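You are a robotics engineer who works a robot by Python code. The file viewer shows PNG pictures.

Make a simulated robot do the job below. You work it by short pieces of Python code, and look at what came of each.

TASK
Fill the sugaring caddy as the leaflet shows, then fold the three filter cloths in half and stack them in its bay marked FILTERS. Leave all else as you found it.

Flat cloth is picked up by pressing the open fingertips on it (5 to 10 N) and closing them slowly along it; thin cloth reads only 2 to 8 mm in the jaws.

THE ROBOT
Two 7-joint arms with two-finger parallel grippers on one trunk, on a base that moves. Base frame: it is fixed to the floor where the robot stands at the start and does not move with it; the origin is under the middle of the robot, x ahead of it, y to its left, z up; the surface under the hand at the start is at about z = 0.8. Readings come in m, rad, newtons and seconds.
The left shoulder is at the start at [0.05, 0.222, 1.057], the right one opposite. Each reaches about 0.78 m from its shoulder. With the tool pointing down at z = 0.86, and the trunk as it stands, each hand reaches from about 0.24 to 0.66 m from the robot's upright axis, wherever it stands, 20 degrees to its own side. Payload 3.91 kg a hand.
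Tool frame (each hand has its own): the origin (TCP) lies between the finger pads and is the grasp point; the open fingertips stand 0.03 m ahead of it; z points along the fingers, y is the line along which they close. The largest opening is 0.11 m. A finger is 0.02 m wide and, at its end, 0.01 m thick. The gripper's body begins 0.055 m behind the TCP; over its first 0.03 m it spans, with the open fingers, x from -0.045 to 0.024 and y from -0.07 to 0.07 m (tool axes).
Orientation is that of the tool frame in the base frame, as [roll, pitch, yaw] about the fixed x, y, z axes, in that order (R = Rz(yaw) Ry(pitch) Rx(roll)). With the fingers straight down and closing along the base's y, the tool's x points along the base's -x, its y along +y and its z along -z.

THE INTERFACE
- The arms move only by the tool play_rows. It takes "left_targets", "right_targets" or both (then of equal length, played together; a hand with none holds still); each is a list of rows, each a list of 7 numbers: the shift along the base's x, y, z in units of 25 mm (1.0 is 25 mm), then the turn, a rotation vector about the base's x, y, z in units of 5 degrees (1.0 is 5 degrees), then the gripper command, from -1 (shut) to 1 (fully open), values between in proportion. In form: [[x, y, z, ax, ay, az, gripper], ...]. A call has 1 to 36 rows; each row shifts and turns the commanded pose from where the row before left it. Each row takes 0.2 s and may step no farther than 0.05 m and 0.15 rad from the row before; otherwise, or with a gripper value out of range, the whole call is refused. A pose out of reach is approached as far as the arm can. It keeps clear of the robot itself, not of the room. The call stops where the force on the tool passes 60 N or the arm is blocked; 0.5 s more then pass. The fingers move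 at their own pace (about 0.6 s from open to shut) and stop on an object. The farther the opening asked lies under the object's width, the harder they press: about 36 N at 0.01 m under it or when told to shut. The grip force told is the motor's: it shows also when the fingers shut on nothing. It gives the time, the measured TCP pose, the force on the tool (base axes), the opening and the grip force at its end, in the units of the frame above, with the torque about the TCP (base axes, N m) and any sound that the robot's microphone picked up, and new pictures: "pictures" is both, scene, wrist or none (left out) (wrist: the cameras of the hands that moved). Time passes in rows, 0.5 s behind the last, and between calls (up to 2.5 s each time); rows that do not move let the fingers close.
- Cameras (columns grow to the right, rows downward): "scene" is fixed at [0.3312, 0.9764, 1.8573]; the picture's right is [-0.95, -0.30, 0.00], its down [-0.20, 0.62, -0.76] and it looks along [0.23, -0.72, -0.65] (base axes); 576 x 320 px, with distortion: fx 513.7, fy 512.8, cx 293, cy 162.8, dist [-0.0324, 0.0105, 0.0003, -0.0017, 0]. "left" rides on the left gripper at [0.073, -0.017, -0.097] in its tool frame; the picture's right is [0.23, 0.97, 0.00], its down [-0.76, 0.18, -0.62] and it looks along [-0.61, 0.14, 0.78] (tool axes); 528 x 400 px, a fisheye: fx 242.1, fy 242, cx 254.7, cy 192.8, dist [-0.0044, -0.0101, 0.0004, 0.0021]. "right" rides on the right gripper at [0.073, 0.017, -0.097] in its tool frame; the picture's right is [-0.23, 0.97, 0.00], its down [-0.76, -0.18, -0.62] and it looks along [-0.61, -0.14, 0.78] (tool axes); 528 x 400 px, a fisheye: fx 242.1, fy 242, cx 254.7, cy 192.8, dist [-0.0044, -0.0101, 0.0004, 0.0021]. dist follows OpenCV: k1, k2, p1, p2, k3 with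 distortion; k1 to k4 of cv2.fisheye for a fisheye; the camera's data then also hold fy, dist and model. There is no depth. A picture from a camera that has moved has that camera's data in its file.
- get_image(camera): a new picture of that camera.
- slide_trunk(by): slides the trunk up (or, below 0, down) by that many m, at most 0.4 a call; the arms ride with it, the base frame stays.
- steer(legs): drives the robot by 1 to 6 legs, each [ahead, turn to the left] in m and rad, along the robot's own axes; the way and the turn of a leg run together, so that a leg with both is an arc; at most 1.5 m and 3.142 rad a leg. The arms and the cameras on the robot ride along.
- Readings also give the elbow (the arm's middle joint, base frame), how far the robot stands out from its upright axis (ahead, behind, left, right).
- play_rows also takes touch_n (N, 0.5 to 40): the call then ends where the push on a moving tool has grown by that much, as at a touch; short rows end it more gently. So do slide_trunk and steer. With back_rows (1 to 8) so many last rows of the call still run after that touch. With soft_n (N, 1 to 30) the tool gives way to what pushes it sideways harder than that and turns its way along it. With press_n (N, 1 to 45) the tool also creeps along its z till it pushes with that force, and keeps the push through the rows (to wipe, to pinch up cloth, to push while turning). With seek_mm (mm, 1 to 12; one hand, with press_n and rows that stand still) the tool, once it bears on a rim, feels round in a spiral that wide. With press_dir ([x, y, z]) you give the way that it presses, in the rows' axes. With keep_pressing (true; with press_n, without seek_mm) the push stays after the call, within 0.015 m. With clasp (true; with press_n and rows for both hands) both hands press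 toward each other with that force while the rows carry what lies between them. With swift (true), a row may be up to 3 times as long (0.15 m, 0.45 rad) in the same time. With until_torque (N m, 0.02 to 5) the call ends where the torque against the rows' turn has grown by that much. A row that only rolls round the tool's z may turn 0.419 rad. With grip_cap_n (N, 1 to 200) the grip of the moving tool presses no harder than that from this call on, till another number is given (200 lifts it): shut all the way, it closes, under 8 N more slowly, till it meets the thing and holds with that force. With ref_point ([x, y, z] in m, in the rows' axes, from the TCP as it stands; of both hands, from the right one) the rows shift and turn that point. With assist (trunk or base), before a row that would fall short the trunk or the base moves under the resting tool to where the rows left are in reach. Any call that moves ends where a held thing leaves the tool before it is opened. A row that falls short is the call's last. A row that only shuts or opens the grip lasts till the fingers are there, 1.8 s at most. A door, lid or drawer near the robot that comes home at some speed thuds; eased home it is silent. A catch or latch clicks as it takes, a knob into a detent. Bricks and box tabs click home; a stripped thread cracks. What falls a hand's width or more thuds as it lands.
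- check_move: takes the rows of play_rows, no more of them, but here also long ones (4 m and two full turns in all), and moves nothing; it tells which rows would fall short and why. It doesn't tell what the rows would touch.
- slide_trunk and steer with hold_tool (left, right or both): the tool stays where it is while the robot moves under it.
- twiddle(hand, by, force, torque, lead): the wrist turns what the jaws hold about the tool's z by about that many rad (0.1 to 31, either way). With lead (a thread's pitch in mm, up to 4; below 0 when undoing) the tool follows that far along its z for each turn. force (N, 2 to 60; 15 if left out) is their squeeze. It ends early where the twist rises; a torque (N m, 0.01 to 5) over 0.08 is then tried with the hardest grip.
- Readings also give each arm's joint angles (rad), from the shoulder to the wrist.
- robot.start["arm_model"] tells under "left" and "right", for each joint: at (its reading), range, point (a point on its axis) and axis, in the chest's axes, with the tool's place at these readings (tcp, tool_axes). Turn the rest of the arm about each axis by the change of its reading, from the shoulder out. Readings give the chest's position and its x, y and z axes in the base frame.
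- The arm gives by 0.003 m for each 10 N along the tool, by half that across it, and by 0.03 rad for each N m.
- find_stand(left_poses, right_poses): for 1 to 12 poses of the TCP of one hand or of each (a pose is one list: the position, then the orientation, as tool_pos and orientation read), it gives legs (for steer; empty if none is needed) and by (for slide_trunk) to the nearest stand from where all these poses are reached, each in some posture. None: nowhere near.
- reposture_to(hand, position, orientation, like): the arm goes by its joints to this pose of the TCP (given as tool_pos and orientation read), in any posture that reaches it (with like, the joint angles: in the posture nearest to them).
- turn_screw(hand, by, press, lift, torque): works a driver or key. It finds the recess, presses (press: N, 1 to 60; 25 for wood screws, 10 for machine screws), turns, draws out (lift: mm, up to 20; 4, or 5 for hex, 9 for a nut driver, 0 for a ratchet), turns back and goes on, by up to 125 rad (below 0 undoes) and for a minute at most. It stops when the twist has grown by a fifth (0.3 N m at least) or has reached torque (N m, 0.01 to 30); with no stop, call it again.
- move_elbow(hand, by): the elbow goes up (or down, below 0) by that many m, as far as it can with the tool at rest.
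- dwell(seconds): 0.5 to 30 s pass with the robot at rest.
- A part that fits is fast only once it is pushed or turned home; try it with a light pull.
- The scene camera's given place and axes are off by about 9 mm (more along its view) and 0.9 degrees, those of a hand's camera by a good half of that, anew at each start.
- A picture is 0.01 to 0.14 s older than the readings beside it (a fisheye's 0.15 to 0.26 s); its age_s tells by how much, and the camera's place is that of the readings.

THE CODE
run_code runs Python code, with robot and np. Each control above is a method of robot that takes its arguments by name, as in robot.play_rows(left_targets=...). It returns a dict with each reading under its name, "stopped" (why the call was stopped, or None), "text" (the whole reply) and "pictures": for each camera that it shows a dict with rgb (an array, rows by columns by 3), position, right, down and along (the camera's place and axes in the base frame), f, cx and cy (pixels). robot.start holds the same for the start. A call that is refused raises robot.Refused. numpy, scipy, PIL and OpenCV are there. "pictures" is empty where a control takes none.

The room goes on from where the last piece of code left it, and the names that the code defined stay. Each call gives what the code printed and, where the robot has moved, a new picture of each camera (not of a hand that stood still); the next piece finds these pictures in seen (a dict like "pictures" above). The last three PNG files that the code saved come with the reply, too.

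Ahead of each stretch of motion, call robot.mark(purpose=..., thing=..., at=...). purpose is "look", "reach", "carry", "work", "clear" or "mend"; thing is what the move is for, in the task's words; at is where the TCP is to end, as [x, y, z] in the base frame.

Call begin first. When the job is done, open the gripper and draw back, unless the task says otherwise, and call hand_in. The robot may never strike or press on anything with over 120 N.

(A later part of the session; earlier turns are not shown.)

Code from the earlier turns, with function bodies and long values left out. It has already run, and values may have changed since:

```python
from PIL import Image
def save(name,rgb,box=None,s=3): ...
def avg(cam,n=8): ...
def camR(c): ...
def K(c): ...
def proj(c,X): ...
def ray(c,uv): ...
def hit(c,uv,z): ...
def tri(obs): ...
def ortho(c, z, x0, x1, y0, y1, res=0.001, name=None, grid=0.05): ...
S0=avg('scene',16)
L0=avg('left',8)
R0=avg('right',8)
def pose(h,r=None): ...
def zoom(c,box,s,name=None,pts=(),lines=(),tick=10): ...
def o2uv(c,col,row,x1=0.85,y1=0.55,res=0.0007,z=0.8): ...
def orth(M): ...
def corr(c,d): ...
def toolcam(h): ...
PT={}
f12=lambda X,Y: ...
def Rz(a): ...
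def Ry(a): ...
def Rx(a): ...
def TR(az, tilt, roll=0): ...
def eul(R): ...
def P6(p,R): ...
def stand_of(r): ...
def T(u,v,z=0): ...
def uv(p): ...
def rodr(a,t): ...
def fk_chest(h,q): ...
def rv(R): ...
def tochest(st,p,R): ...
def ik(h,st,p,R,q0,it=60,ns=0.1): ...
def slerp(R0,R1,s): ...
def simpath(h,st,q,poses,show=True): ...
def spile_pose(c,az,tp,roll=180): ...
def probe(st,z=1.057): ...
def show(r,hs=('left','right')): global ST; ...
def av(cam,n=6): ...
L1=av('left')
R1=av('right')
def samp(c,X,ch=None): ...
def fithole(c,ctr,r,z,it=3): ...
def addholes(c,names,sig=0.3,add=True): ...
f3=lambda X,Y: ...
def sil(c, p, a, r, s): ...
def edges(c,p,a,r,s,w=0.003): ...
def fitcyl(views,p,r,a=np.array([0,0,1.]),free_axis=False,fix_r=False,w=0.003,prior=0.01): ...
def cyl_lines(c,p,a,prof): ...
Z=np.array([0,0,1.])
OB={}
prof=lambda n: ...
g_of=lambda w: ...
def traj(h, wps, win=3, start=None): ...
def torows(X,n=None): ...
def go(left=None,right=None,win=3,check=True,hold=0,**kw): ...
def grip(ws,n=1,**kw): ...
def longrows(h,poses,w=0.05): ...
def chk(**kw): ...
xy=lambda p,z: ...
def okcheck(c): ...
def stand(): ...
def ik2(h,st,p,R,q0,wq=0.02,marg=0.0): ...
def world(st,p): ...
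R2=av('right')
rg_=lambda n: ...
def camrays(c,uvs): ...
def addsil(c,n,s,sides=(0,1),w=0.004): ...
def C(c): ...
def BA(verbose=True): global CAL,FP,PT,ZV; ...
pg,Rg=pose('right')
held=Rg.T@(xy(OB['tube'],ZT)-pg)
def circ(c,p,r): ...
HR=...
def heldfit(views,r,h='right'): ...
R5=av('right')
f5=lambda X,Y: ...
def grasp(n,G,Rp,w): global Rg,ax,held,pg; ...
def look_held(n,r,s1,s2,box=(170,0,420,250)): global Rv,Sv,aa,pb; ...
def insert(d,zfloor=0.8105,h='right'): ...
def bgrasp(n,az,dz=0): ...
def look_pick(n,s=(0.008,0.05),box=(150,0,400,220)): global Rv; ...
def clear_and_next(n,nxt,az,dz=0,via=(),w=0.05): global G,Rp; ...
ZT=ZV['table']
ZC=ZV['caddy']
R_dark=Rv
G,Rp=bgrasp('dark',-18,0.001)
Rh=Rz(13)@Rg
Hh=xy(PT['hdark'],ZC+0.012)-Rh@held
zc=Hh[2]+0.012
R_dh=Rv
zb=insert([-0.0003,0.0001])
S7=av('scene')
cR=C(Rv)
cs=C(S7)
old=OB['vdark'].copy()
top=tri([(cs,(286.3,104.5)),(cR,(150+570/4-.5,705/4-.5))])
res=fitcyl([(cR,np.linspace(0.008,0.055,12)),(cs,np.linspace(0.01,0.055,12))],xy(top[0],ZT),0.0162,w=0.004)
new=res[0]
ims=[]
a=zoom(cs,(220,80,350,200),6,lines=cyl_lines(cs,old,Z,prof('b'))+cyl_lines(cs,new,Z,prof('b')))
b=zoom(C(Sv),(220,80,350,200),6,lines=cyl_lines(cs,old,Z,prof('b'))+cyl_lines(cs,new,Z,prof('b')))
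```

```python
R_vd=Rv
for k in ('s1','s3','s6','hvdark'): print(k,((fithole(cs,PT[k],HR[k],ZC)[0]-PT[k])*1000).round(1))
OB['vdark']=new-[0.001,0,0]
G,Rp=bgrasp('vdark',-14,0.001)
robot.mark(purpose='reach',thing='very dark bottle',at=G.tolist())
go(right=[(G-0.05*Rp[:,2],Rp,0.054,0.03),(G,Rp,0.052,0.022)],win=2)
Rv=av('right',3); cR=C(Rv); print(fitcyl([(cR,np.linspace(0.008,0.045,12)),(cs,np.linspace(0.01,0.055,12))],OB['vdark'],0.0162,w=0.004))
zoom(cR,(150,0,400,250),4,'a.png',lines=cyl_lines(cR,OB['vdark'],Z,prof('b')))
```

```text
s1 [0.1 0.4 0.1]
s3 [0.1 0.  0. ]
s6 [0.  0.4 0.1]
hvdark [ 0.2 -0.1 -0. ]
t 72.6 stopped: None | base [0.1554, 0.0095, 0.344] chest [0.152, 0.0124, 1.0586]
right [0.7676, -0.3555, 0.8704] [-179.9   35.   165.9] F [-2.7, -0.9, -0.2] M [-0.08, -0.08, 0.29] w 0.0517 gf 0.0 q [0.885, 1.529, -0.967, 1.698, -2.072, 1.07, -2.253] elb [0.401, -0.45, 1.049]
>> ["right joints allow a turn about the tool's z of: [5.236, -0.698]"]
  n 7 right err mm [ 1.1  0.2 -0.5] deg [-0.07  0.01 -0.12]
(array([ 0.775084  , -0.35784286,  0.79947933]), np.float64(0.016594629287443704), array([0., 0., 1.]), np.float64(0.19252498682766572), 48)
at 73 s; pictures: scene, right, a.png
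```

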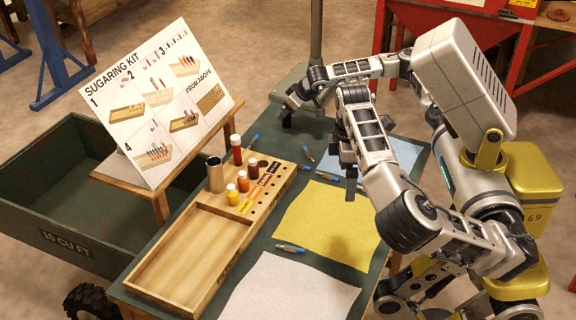

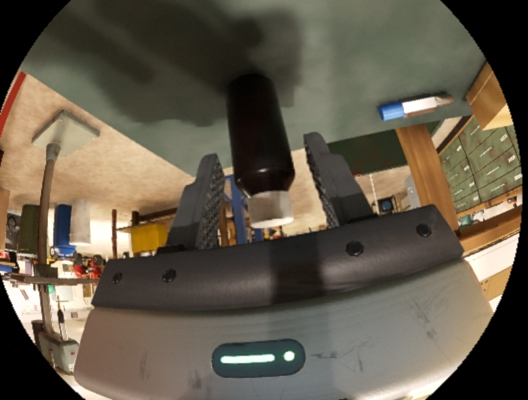

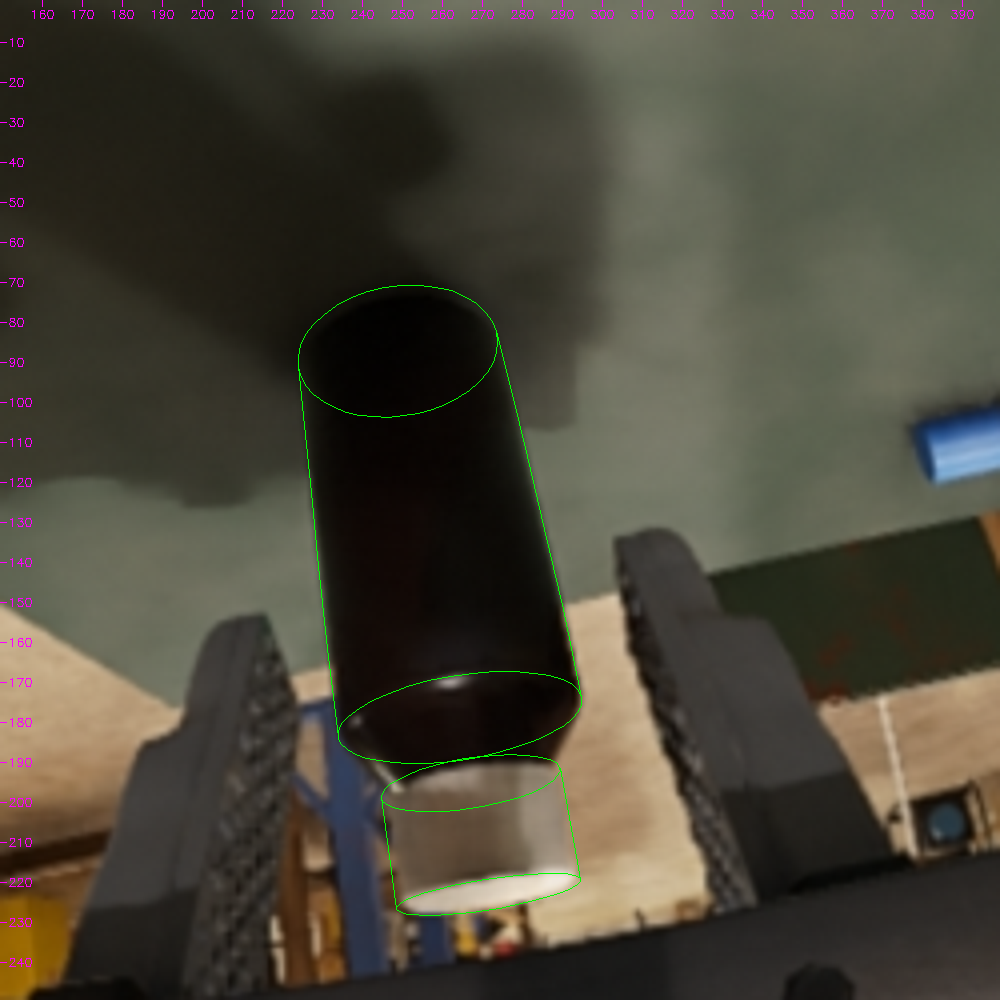

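```python
R_vd2=Rv
OB['vdark']=OB['vdark']+[0.0005,0,0]
grasp('vdark',G,Rp,0)
Rh=Rz(7)@Rg; Hh=xy(PT['hvdark'],ZC+0.012)-Rh@held; zc=Hh[2]+0.012
robot.mark(purpose='carry',thing='very dark bottle',at=(Hh-[0,0,0.04]).tolist())
go(right=[(xy(pg,zc)+[0,0.02,0],Rg,0,0.025),(xy(Hh,zc),Rh,0,0.035),(Hh,Rh,0,0.012)],win=2.5)
look_held('vdark',0.0165,(0.008,0.045),(0.008,0.03))
```

```text
t 73.1 stopped: None | base [0.1554, 0.0095, 0.344] chest [0.1519, 0.0124, 1.0586]
right [0.7676, -0.3557, 0.8704] [-179.8   35.   165.9] F [-3.0, -1.4, -0.2] M [-0.08, -0.12, 0.26] w 0.0326 gf 36.1 q [0.885, 1.529, -0.965, 1.696, -2.072, 1.072, -2.255] elb [0.401, -0.45, 1.049]
>> ["right joints allow a turn about the tool's z of: [5.236, -0.698]"]
held [0.0346 0.     0.0624] [-0.574 -0.003 -0.819]
t 76.0 stopped: None | base [0.1554, 0.0095, 0.344] chest [0.1521, 0.0124, 1.0587]
right [0.7616, -0.1057, 0.9221] [-179.7   35.1  173.2] F [-0.4, -1.5, -0.9] M [0.1, 0.07, 0.35] w 0.0326 gf 35.5 q [1.176, 0.93, -0.991, 1.826, -2.325, 1.651, -1.993] elb [0.521, -0.335, 0.995]
>> ["right joints allow a turn about the tool's z of: [5.411, -1.047]"]
  n 13 right err mm [-0.5  0.1  0.4] deg [-0.11 -0.1   0.21]
hole [ 0.7695 -0.107   0.8389] fit (array([ 0.7677809 , -0.10672958,  0.83881697]), np.float64(0.017811632970329443), np.float64(0.16426201030216891), np.float64(0.9583333333333334))
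pred bottom [ 0.7691 -0.1069  0.8512] axis [-0.0018  0.0019  1.    ]
fit  bottom [ 0.7723 -0.1091  0.8512] axis [-0.0342  0.0292  0.999 ] dia 33.5 (np.float64(0.30013584651622627), 56)
at 76 s; pictures: scene, right, a.png
```

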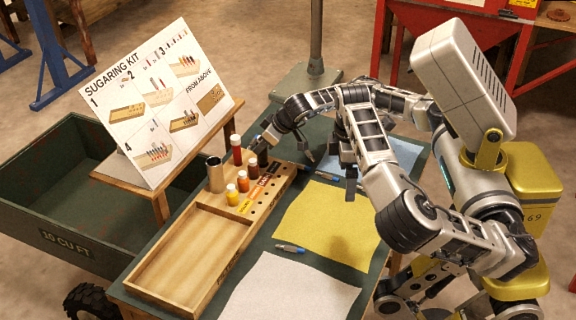

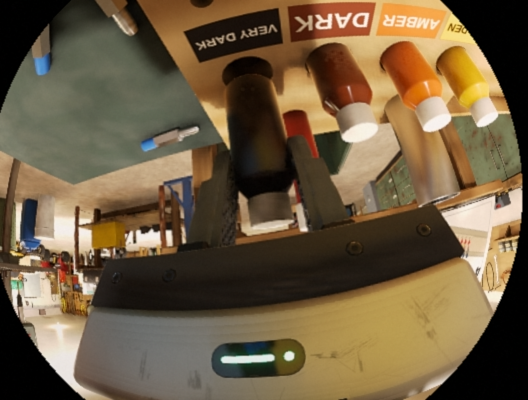

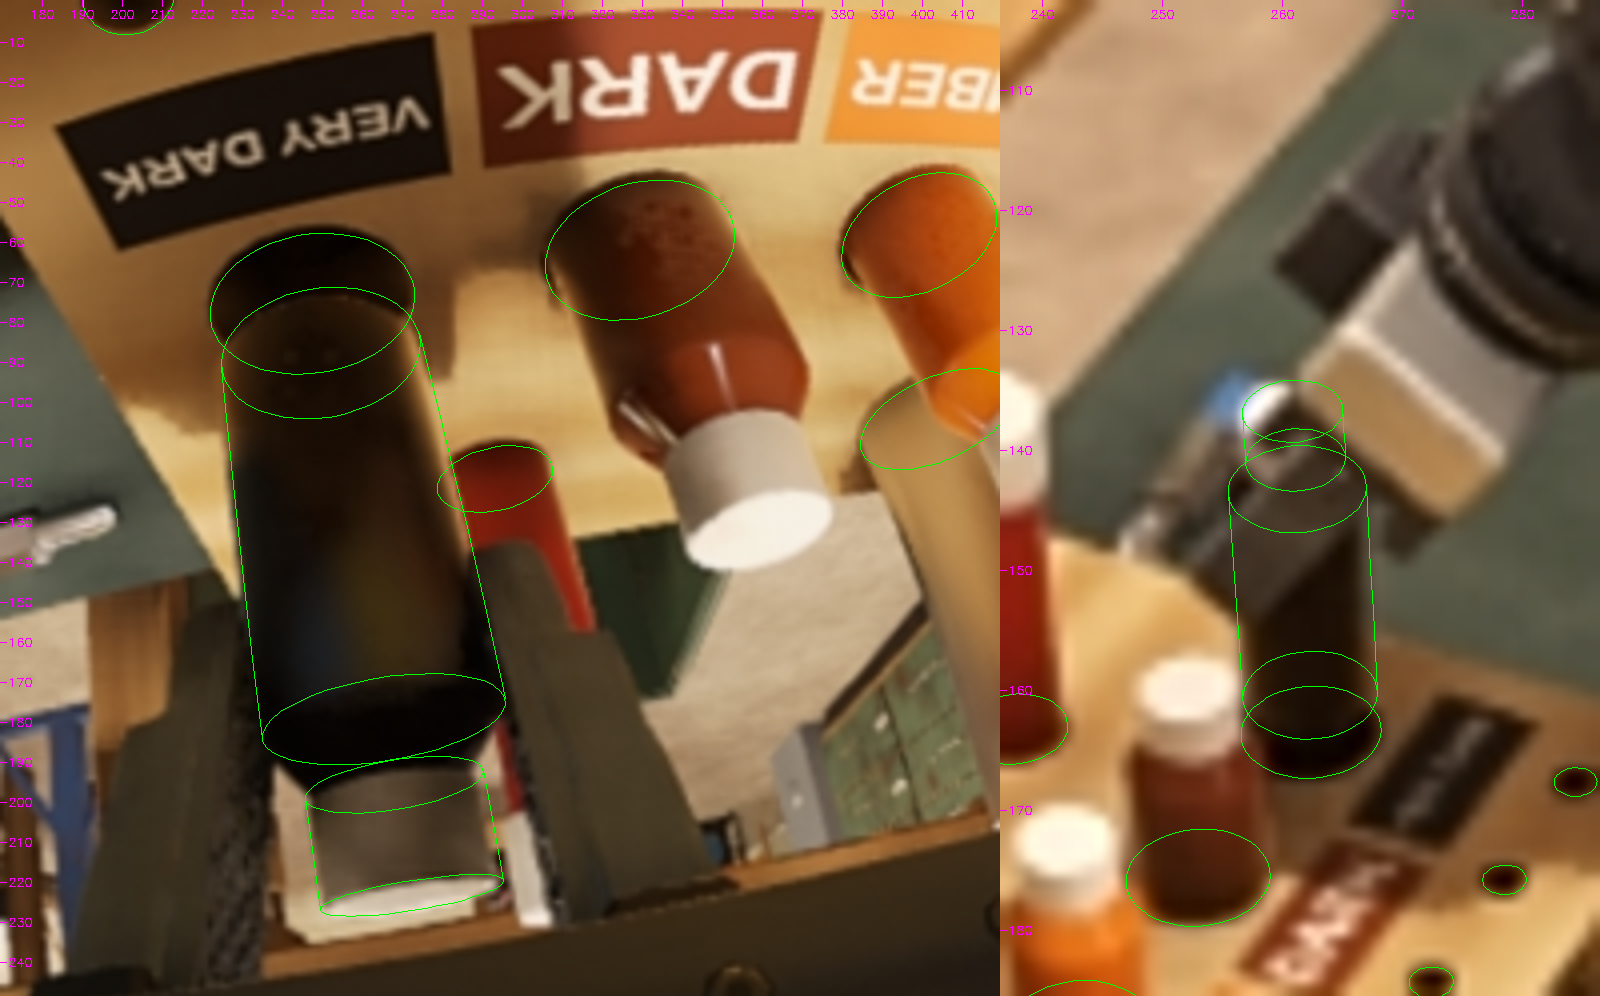

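```python
R_vh=Rv
zb=insert([-0.001,0.0003])
R_vi=av('right')
zs=ZT+0.007
def sp_ortho(c,ctr,half=0.055,res=0.00025):
    return ortho(C(c),zs,ctr[0]-half,ctr[0]+half,ctr[1]-half,ctr[1]+half,res,grid=0.02)
Image.fromarray(np.vstack([np.hstack([sp_ortho(c,(0.855,-0.235)) for c in (R2,R5,R_vd2,R_vd)]),np.hstack([sp_ortho(c,(0.66,-0.23)) for c in (R1,R_dark,R_vh,S7)])])).save('a.png')
Image.fromarray(np.vstack([np.hstack([sp_ortho(c,(0.68,-0.165)) for c in (R1,R_dark,L1,L0)]),np.hstack([sp_ortho(c,(0.585,-0.145)) for c in (R1,L1,R0,S7)])])).save('b.png')
Image.fromarray(np.vstack([np.hstack([sp_ortho(c,(0.452,-0.12)) for c in (R0,L0,L1,S0)]),np.hstack([sp_ortho(c,(0.604,0.155)) for c in (L0,L1,R1,S7)])])).save('c.png')
```

```text
t 78.8 stopped: stopped in row 10 (right hand): the force on the tool changed by as much as was asked; the commanded pose now lies on the row's line, as far along as the tool got | base [0.1554, 0.0095, 0.344] chest [0.152, 0.0124, 1.0587]
right [0.7607, -0.1056, 0.8823] [-179.8   35.2  173.1] F [-0.6, -0.6, 1.3] M [0.02, 0.24, 0.32] w 0.0326 gf 35.4 q [1.1, 0.942, -1.028, 1.829, -2.379, 1.567, -1.953] elb [0.514, -0.339, 0.982]
>> ["right joints allow a turn about the tool's z of: [5.411, -1.222]", "stopped in row 10 (right hand): the force on the tool changed by as much as was asked; the commanded pose now lies on the row's line, as far along as the tool got"]
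  n 10 right err mm [ 0.1 -0.2  3.9] deg [ 0.09 -0.07 -0.05]
bottom [ 0.7683 -0.1067  0.8114]
Traceback (most recent call last):
  File "code39", line 8, in <module>
    Image.fromarray(np.vstack([np.hstack([sp_ortho(c,(0.855,-0.235)) for c in (R2,R5,R_vd2,R_vd)]),np.hstack([sp_ortho(c,(0.66,-0.23)) for c in (R1,R_dark,R_vh,S7)])])).save('a.png')
                    ~~~~~~~~~^^^^^^^^^^^^^^^^^^^^^^^^^^^^^^^^^^^^^^^^^^^^^^^^^^^^^^^^^^^^^^^^^^^^^^^^^^^^^^^^^^^^^^^^^^^^^^^^^^^^^^^^^^^^^^^^^^^^^^^^^^^^^^^^^^^^^^^^^^
ValueError: all the input array dimensions except for the concatenation axis must match exactly, but along dimension 1, the array at index 0 has size 1760 and the array at index 1 has size 1764
at 79 s; pictures: scene, right
```

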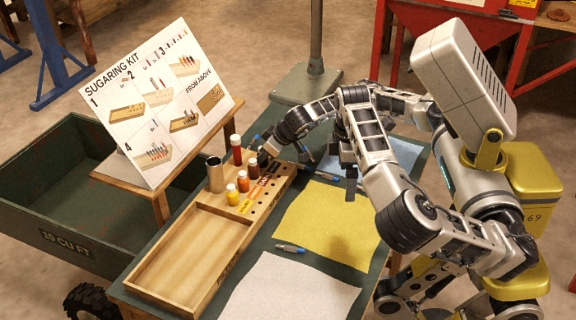

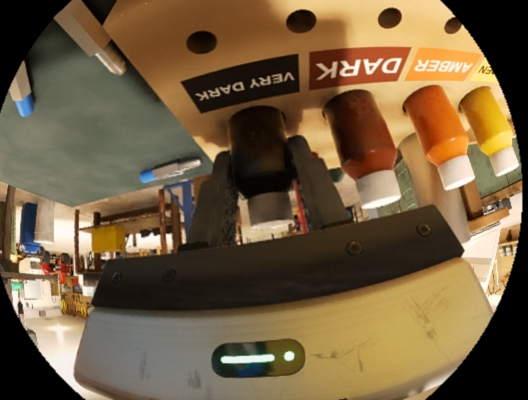

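```python
def sp_ortho(c,ctr,half=0.055,res=0.00025):
    return ortho(C(c),zs,ctr[0]-half,ctr[0]+half,ctr[1]-half,ctr[1]+half,res,grid=0.02)[:440,:440]
Image.fromarray(np.vstack([np.hstack([sp_ortho(c,(0.855,-0.235)) for c in (R2,R5,R_vd2,R_vi)]),np.hstack([sp_ortho(c,(0.66,-0.23)) for c in (R1,R_dark,R_vh,S7)])])).save('a.png')
Image.fromarray(np.vstack([np.hstack([sp_ortho(c,(0.68,-0.165)) for c in (R1,R_dark,L1,R_vi)]),np.hstack([sp_ortho(c,(0.585,-0.145)) for c in (R1,L1,R0,S7)])])).save('b.png')
Image.fromarray(np.vstack([np.hstack([sp_ortho(c,(0.452,-0.12)) for c in (R0,L0,L1,S0)]),np.hstack([sp_ortho(c,(0.604,0.155)) for c in (L0,L1,R1,S7)])])).save('c.png')
```

```text
at 79 s; pictures: a.png, b.png, c.png
```

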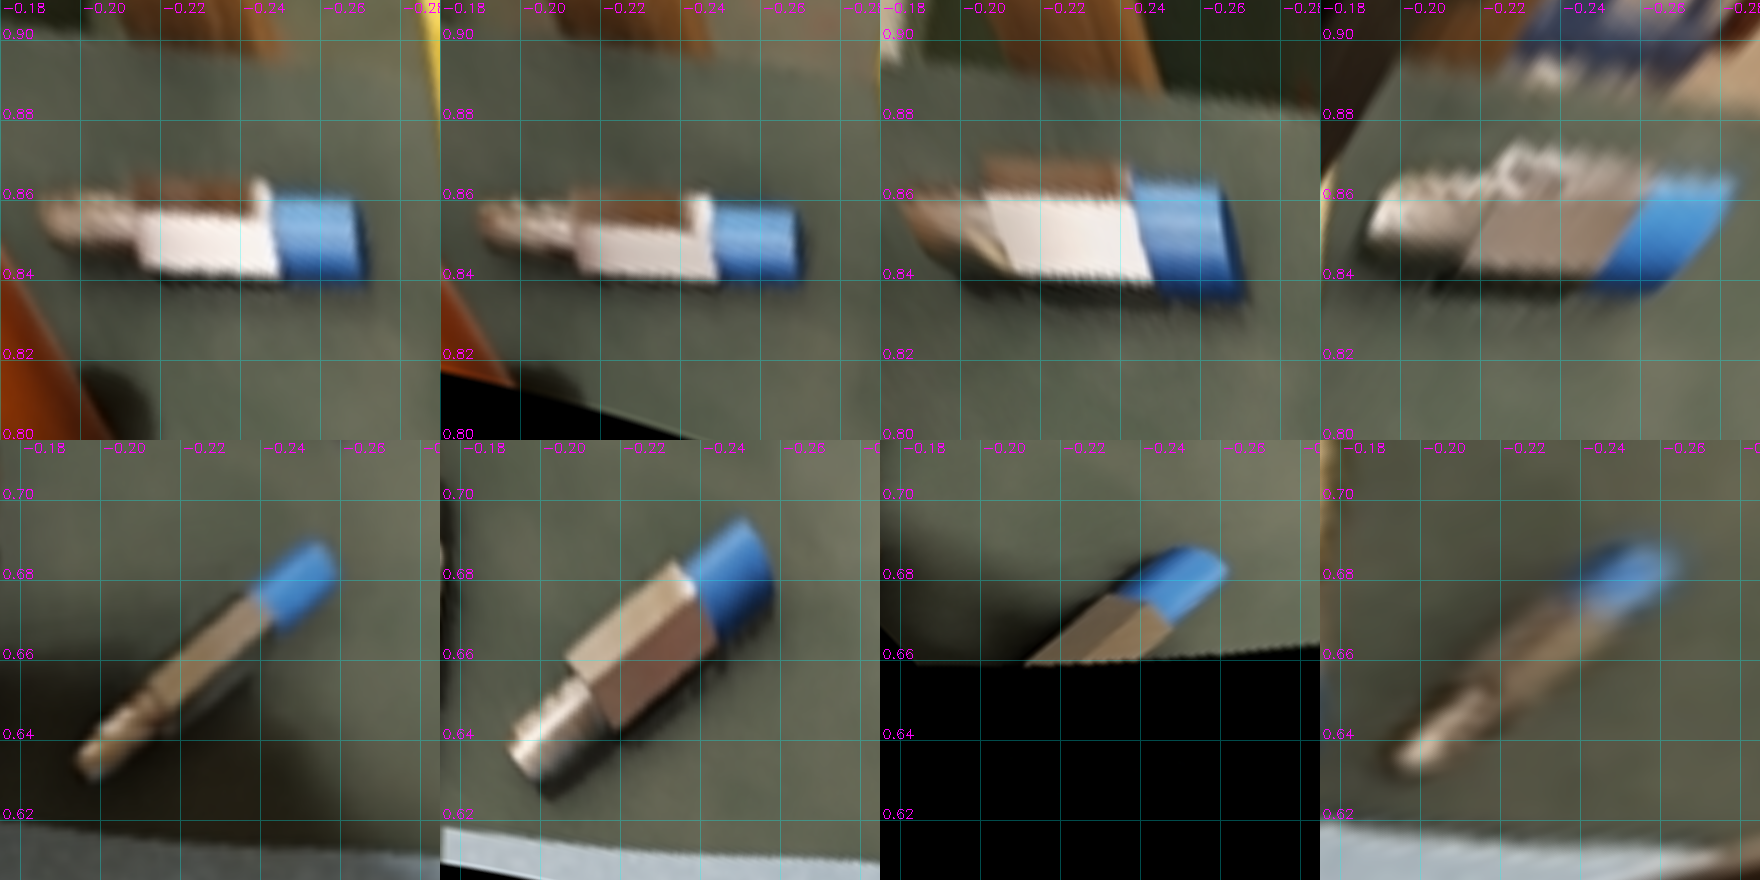

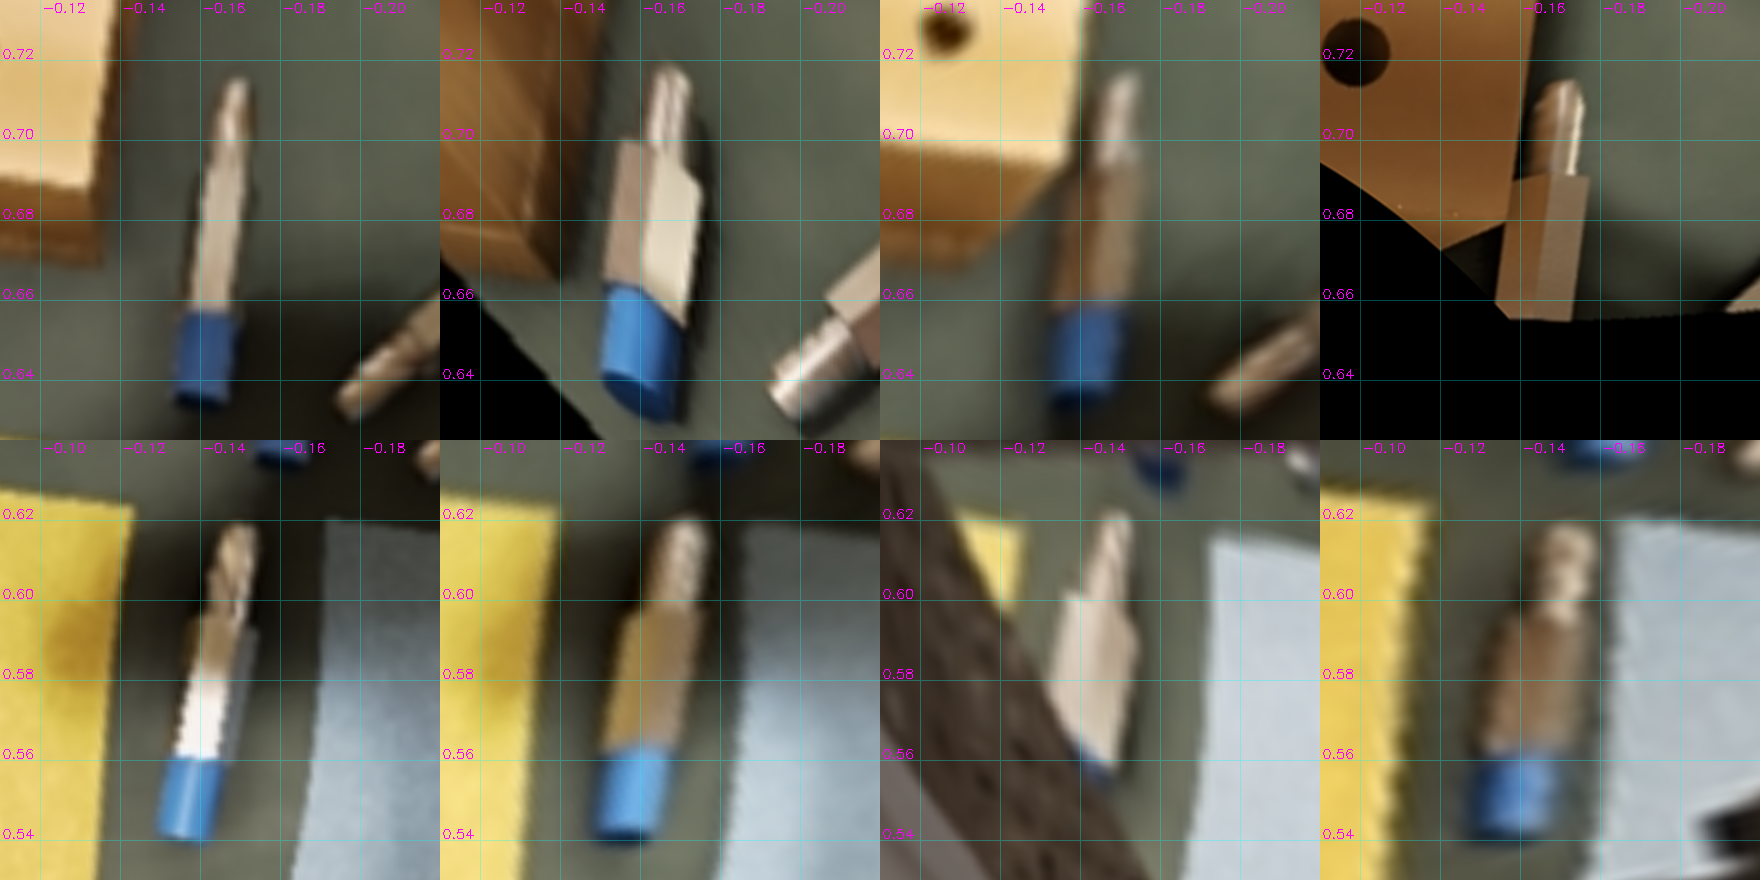

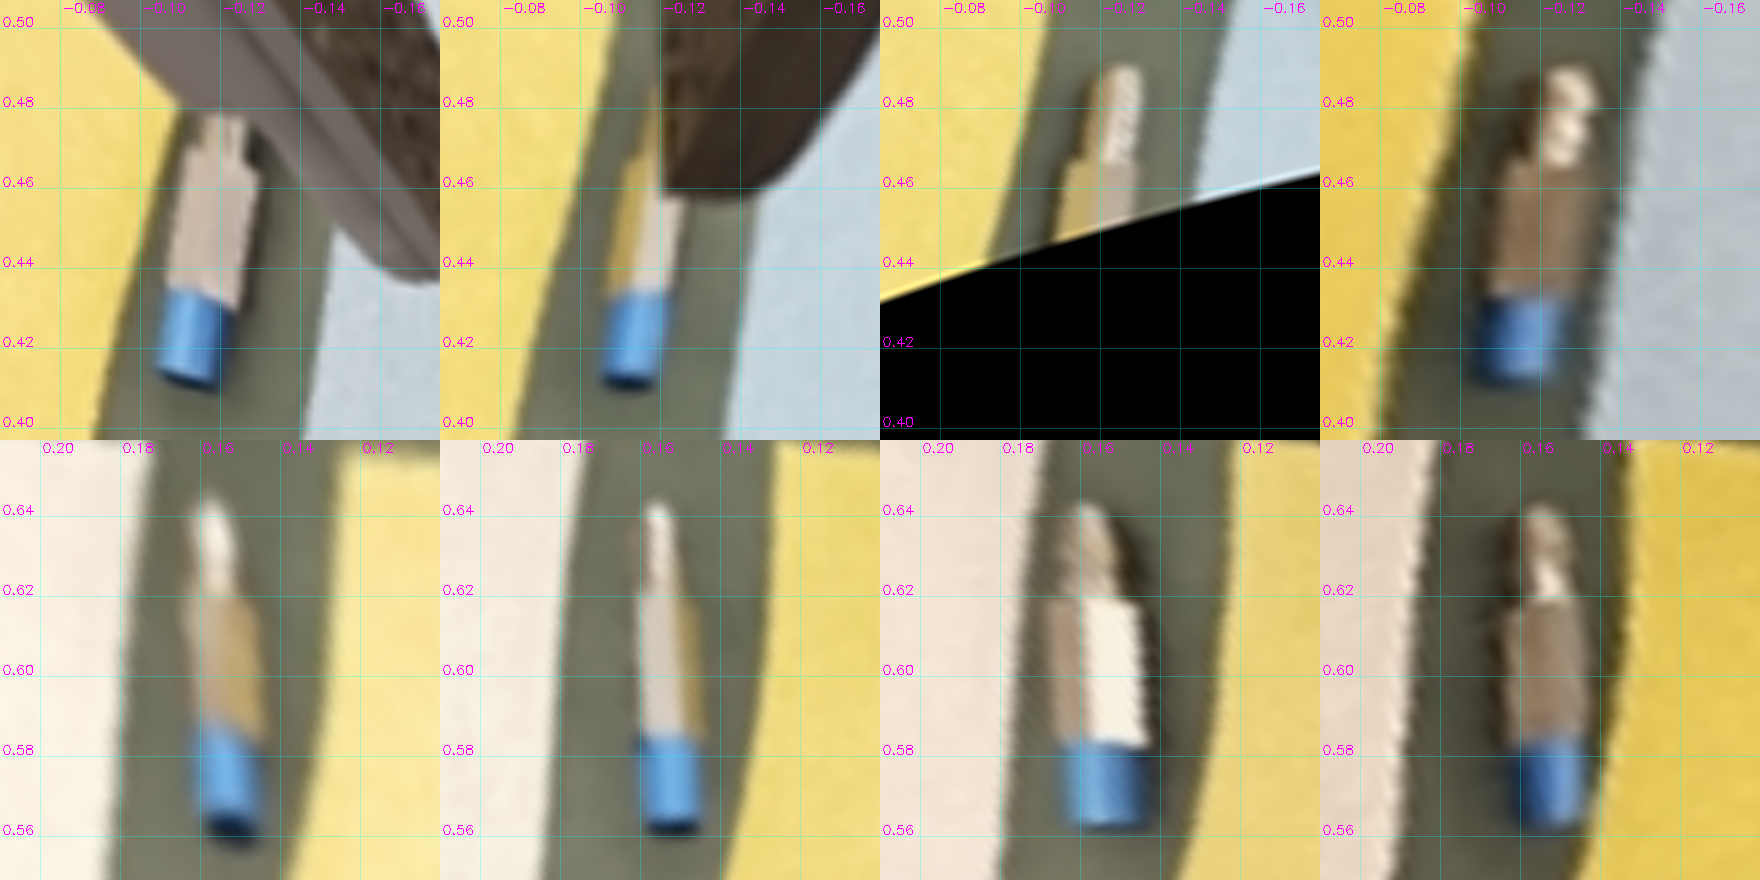

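```python
SPD=dict(Lt=0.024,rt=0.005,Lb=0.034,af=0.014,Lc=0.021,rc=0.0068)
def spile_lines(c,sh,a,up=Z,n=6,D=None,ph=0):
    # sh: axis point at shoulder (spigot/body); a: toward the tip
    D=D or SPD; e1=np.cross(up,a); e1/=np.linalg.norm(e1); e2=np.cross(a,e1); Rr=D['af']/2/np.cos(np.pi/n); an=(np.arange(n+1)+0.5)*2*np.pi/n+ph
    ring=Rr*(np.outer(np.sin(an),e1)+np.outer(np.cos(an),e2)); L=[proj(c,sh+ring),proj(c,sh-a*D['Lb']+ring)]+[proj(c,np.array([sh+r_,sh-a*D['Lb']+r_])) for r_ in ring[:n]]
    return L+cyl_lines(c,sh,a,[(0,D['Lt'],D['rt']),(-D['Lb']-D['Lc'],-D['Lb'],D['rc'])])
dirv=lambda az:np.array([np.cos(np.radians(az)),np.sin(np.radians(az)),0])
SP={'A':(np.array([0.6185,0.1560,zs]),5.0),'B':(np.array([0.4665,-0.1205,zs]),-9.5),'C':(np.array([0.595,-0.1465,zs]),-11.0),'D':(np.array([0.6915,-0.1660,zs]),-6.0),'E':(np.array([0.649,-0.2135,zs]),130.5),'F':(np.array([0.8525,-0.2145,zs]),87.5)}
def spview(c,sh,a,up=Z,n=6,size=560,pad=1.25,D=None,ph=0,extra=()):
    cc=C(c); u=proj(cc,np.array([sh+a*0.026,sh-a*0.057])); m=u.mean(0); hw=int(max(np.abs(u[0]-u[1]).max()/2*pad,12))+2; s=max(size//(2*hw),1)
    box=(int(m[0])-hw,int(m[1])-hw,int(m[0])+hw,int(m[1])+hw); g=dict(cc); g['rgb']=255*(np.clip(c['rgb'],0,255)/255)**0.75
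    im=zoom(g,box,s,lines=(spile_lines(cc,sh,a,up,n,D,ph) if n else [])+list(extra)); out=np.zeros((size,size,3),np.uint8); out[:im.shape[0],:im.shape[1]]=im[:size,:size]; return out
vs=[(R_vi,'D'),(R_vd2,'F'),(R_dark,'E')]
Image.fromarray(np.vstack([np.hstack([spview(c,SP[k][0],dirv(SP[k][1]),n=n) for c,k in vs]) for n in(0,6)])).save('a.png')
```

```text
at 79 s; pictures: a.png
```

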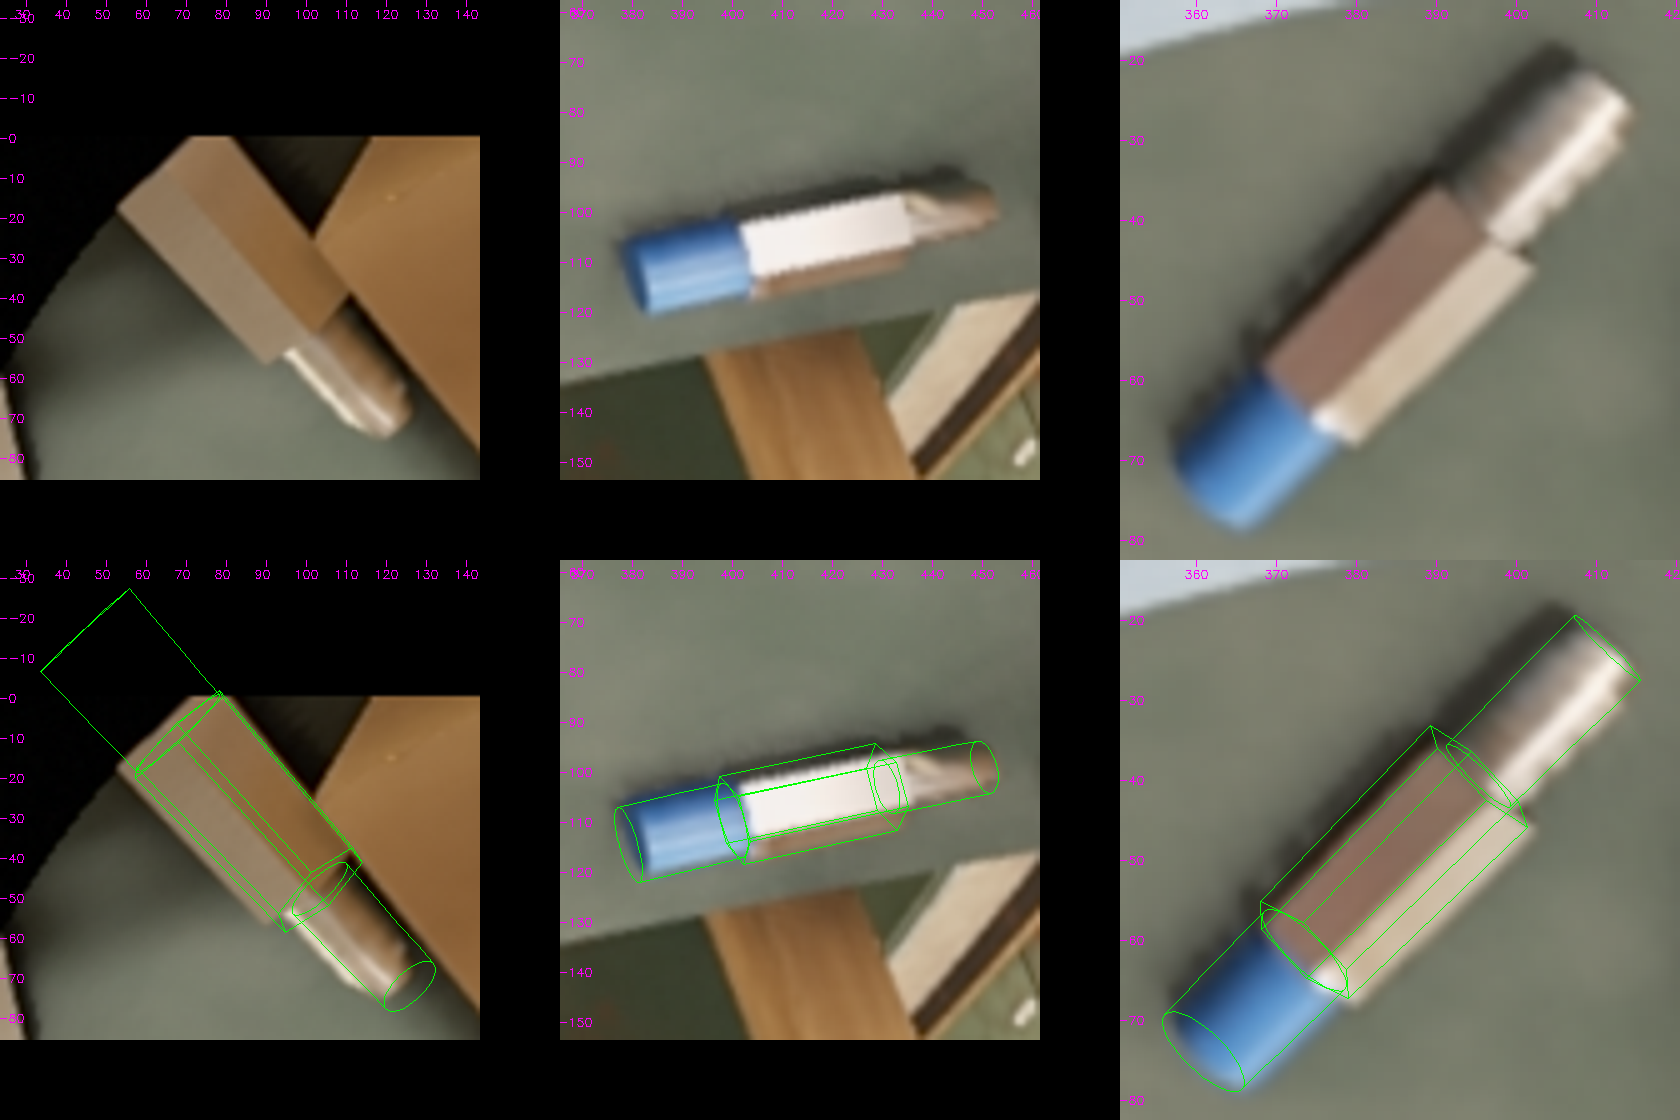

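```python
zs=ZT+0.007
def sp_grasp(k,tp,back=0.023,clear=0.0015,roll=180):
    sh,az=SP[k]; a=dirv(az); R=TR(az,tp,roll); t=np.radians(tp)
    e=0.007-clear                       # axis height over the fingertip's low corner
    c=xy(sh,ZT)-a*back                  # middle of the line of contact
    low=c-a*(e/np.tan(t)-e*np.tan(t))/2+Z*clear if tp>16 else c-a*0.009+Z*clear
    tipc=low+0.0095*(np.cos(t)*a+np.sin(t)*Z)
    return tipc-0.03*R[:,2],R
p,R=pose('right')
for tp in (20,30):
    G,Rp=sp_grasp('F',tp); print(G)
    for sgn in (1,-1):
        mid=TR(40,20,sgn*90)
        chk(right=[(p-0.07*R[:,2],R),([0.75,-0.22,0.96],mid),(G+[0,0,0.05],Rp),(G,Rp)])
    r=robot.find_stand(right_poses=[P6(G,Rp),P6(G+[0,0,0.06],Rp)]); print(r['text'],stand_of(r))
st=stand()
for dx,dy,dh in ((0,0,15),(0,0,30),(0,0,60),(0,-0.075,0),(-0.075,-0.075,15),(-0.075,-0.075,30),(0,0,-15),(0,0,-30),(0,0,-60)):
    o=np.array([st[0],st[1],0])+Rz(st[2])@np.array([dx,dy,0]); s_=(o[0],o[1],st[2]+dh); print(np.round(s_,3),uv(s_).round(3),probe(s_))
cR=C(R_vd2); zoom(cR,(380,100,528,300),6,'a.png'); zoom(C(S0),(70,80,260,220),6,'b.png')
```

```text
[ 0.85115268 -0.24535877  0.8324193 ]
right hand would fall short: row 3, 4 (row 3: the arm is stretched; short by 0.003 m and 0.017 rad; no clear posture reaches the last pose from here; it does with the base 0.1 m ahead and 0.0 to the left; it does with the tool turned by [-0.017, -0.244, -0.087] rad about the base axes; with assist the robot looks for a place from which the rows are in reach)
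right hand would fall short: row 2, 3, 4 (row 2: joint 7 at its end (1 is at the shoulder); short by 0.071 m and 1.326 rad; no clear posture reaches the last pose from here; it does with the base 0.1 m ahead and 0.0 to the left; it does with the tool turned by [-0.017, -0.244, -0.087] rad about the base axes; with assist the robot looks for a place from which the rows are in reach)
legs: [[0.0, -1.48], [0.8284, 0.0], [0.0, 2.527]]
by: 0.0 (np.float64(0.504), np.float64(-0.742), np.float64(79.7), 0.0)
[ 0.85106282 -0.24741683  0.83171009]
right hand would fall short: row 3, 4 (row 3: the arm is stretched; short by 0.008 m and 0.052 rad; no clear posture reaches the last pose from here; it does with the base 0.1 m ahead and 0.0 to the left; it does with the tool turned by [-0.017, -0.454, -0.262] rad about the base axes; with assist the robot looks for a place from which the rows are in reach)
right hand would fall short: row 2, 3, 4 (row 2: joint 7 at its end (1 is at the shoulder); short by 0.071 m and 1.326 rad; no clear posture reaches the last pose from here; it does with the base 0.1 m ahead and 0.0 to the left; it does with the tool turned by [-0.017, -0.454, -0.262] rad about the base axes; with assist the robot looks for a place from which the rows are in reach)
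legs: [[0.0, 1.471], [-0.7537, 0.0], [0.0, -0.424]]
by: 0.0 (np.float64(0.338), np.float64(-0.722), np.float64(79.7), 0.0)
[1.5200e-01 1.2000e-02 3.4609e+01] [-0.19  -0.056] .
[1.5200e-01 1.2000e-02 4.9609e+01] [-0.19  -0.056] .
[1.5200e-01 1.2000e-02 7.9609e+01] [-0.19  -0.056] Y
[ 0.177 -0.058 19.609] [-0.156 -0.123] .
[ 0.107 -0.083 34.609] [-0.223 -0.157] Y
[ 0.107 -0.083 49.609] [-0.223 -0.157] Y
[0.152 0.012 4.609] [-0.19  -0.056] Y
[  0.152   0.012 -10.391] [-0.19  -0.056] Y
[ 1.5200e-01  1.2000e-02 -4.0391e+01] [-0.19  -0.056] Y
at 79 s; pictures: scene, a.png, b.png
```

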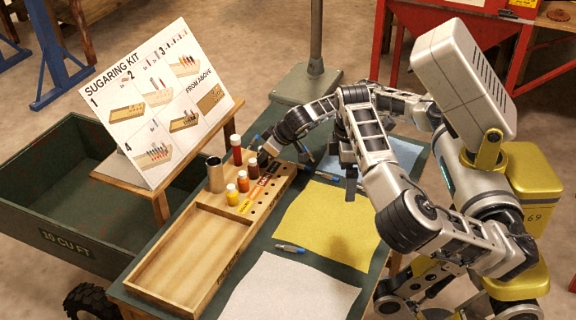

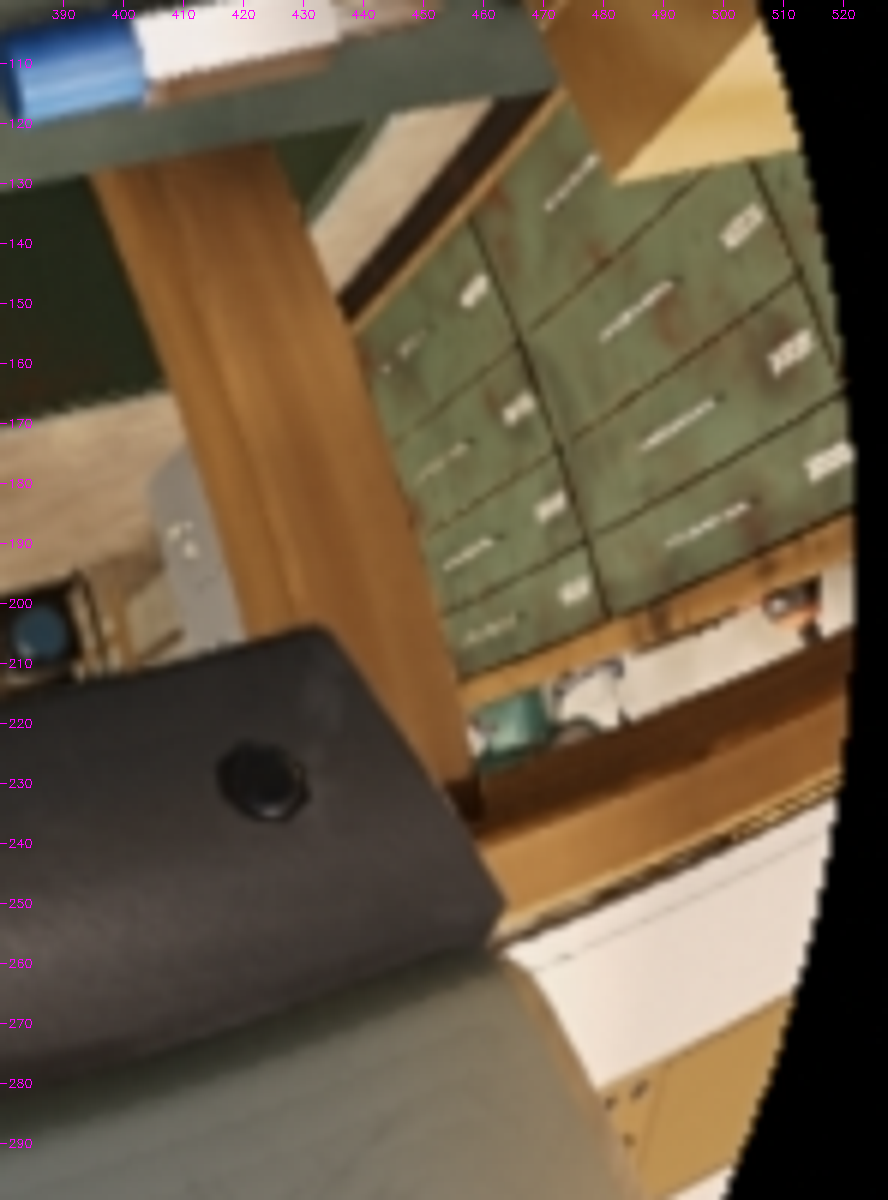

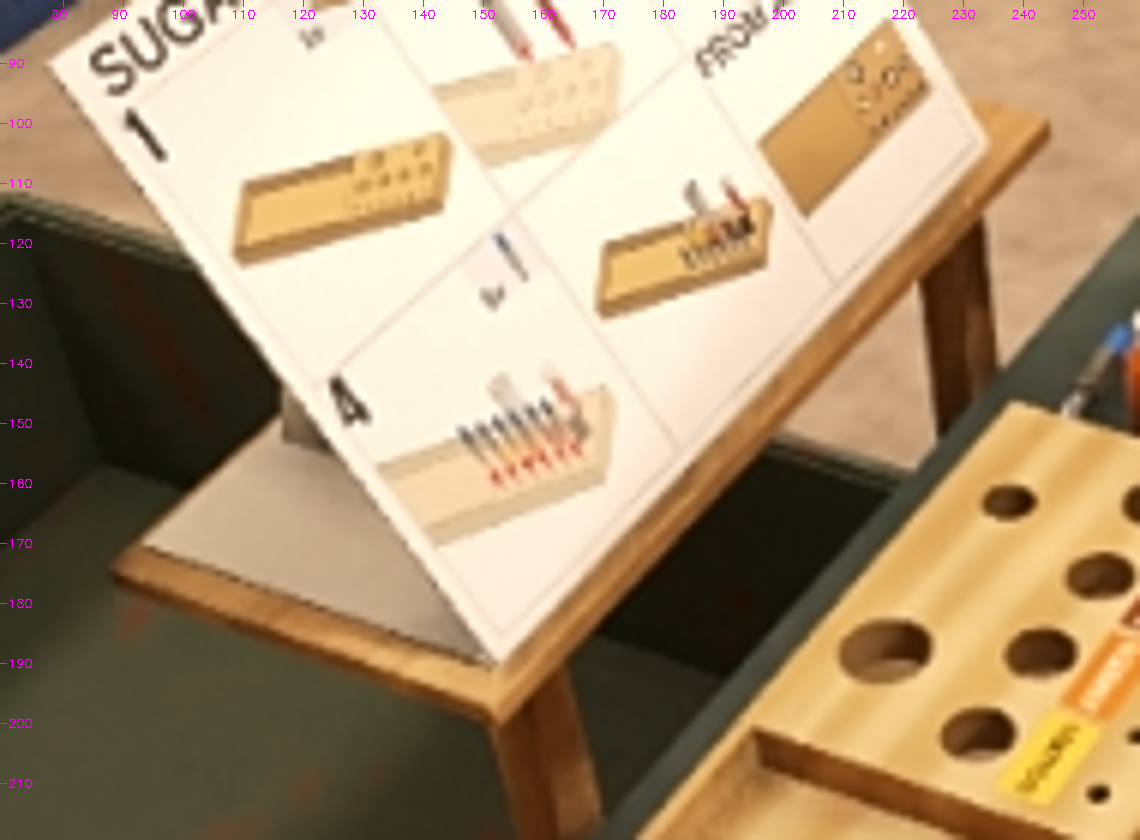

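```python
c5=C(R5); c0=C(S0)
X,e=tri([(c5,(386.8,124.5)),(c0,(244.4,100.3))]); print('shelf right front top',X.round(3),uv(X).round(3),e)
zsh=X[2]
for px in ((152.5,197),(88,174)): 
    Y=hit(c0,px,zsh); print(Y.round(3),uv(Y).round(3))
X,e=tri([(c5,(420.5,135.5)),(c0,(234,104))]); print('board right bottom',X.round(3),uv(X).round(3),e)
zoom(c5,(330,20,528,300),5,'a.png')
print(uv(SP['F'][0]))
```

```text
shelf right front top [ 0.883 -0.271  0.933] [ 0.572 -0.243] [array([-0.2,  3.2]), array([0.4, 1.1])]
[0.952 0.196 0.933] [0.579 0.229]
[1.161 0.168 0.933] [0.791 0.229]
board right bottom [ 0.902 -0.23   0.947] [ 0.585 -0.2  ] [array([ 0., -0.]), array([-0., -0.])]
[ 0.53395731 -0.19047579]
at 79 s; pictures: a.png
```

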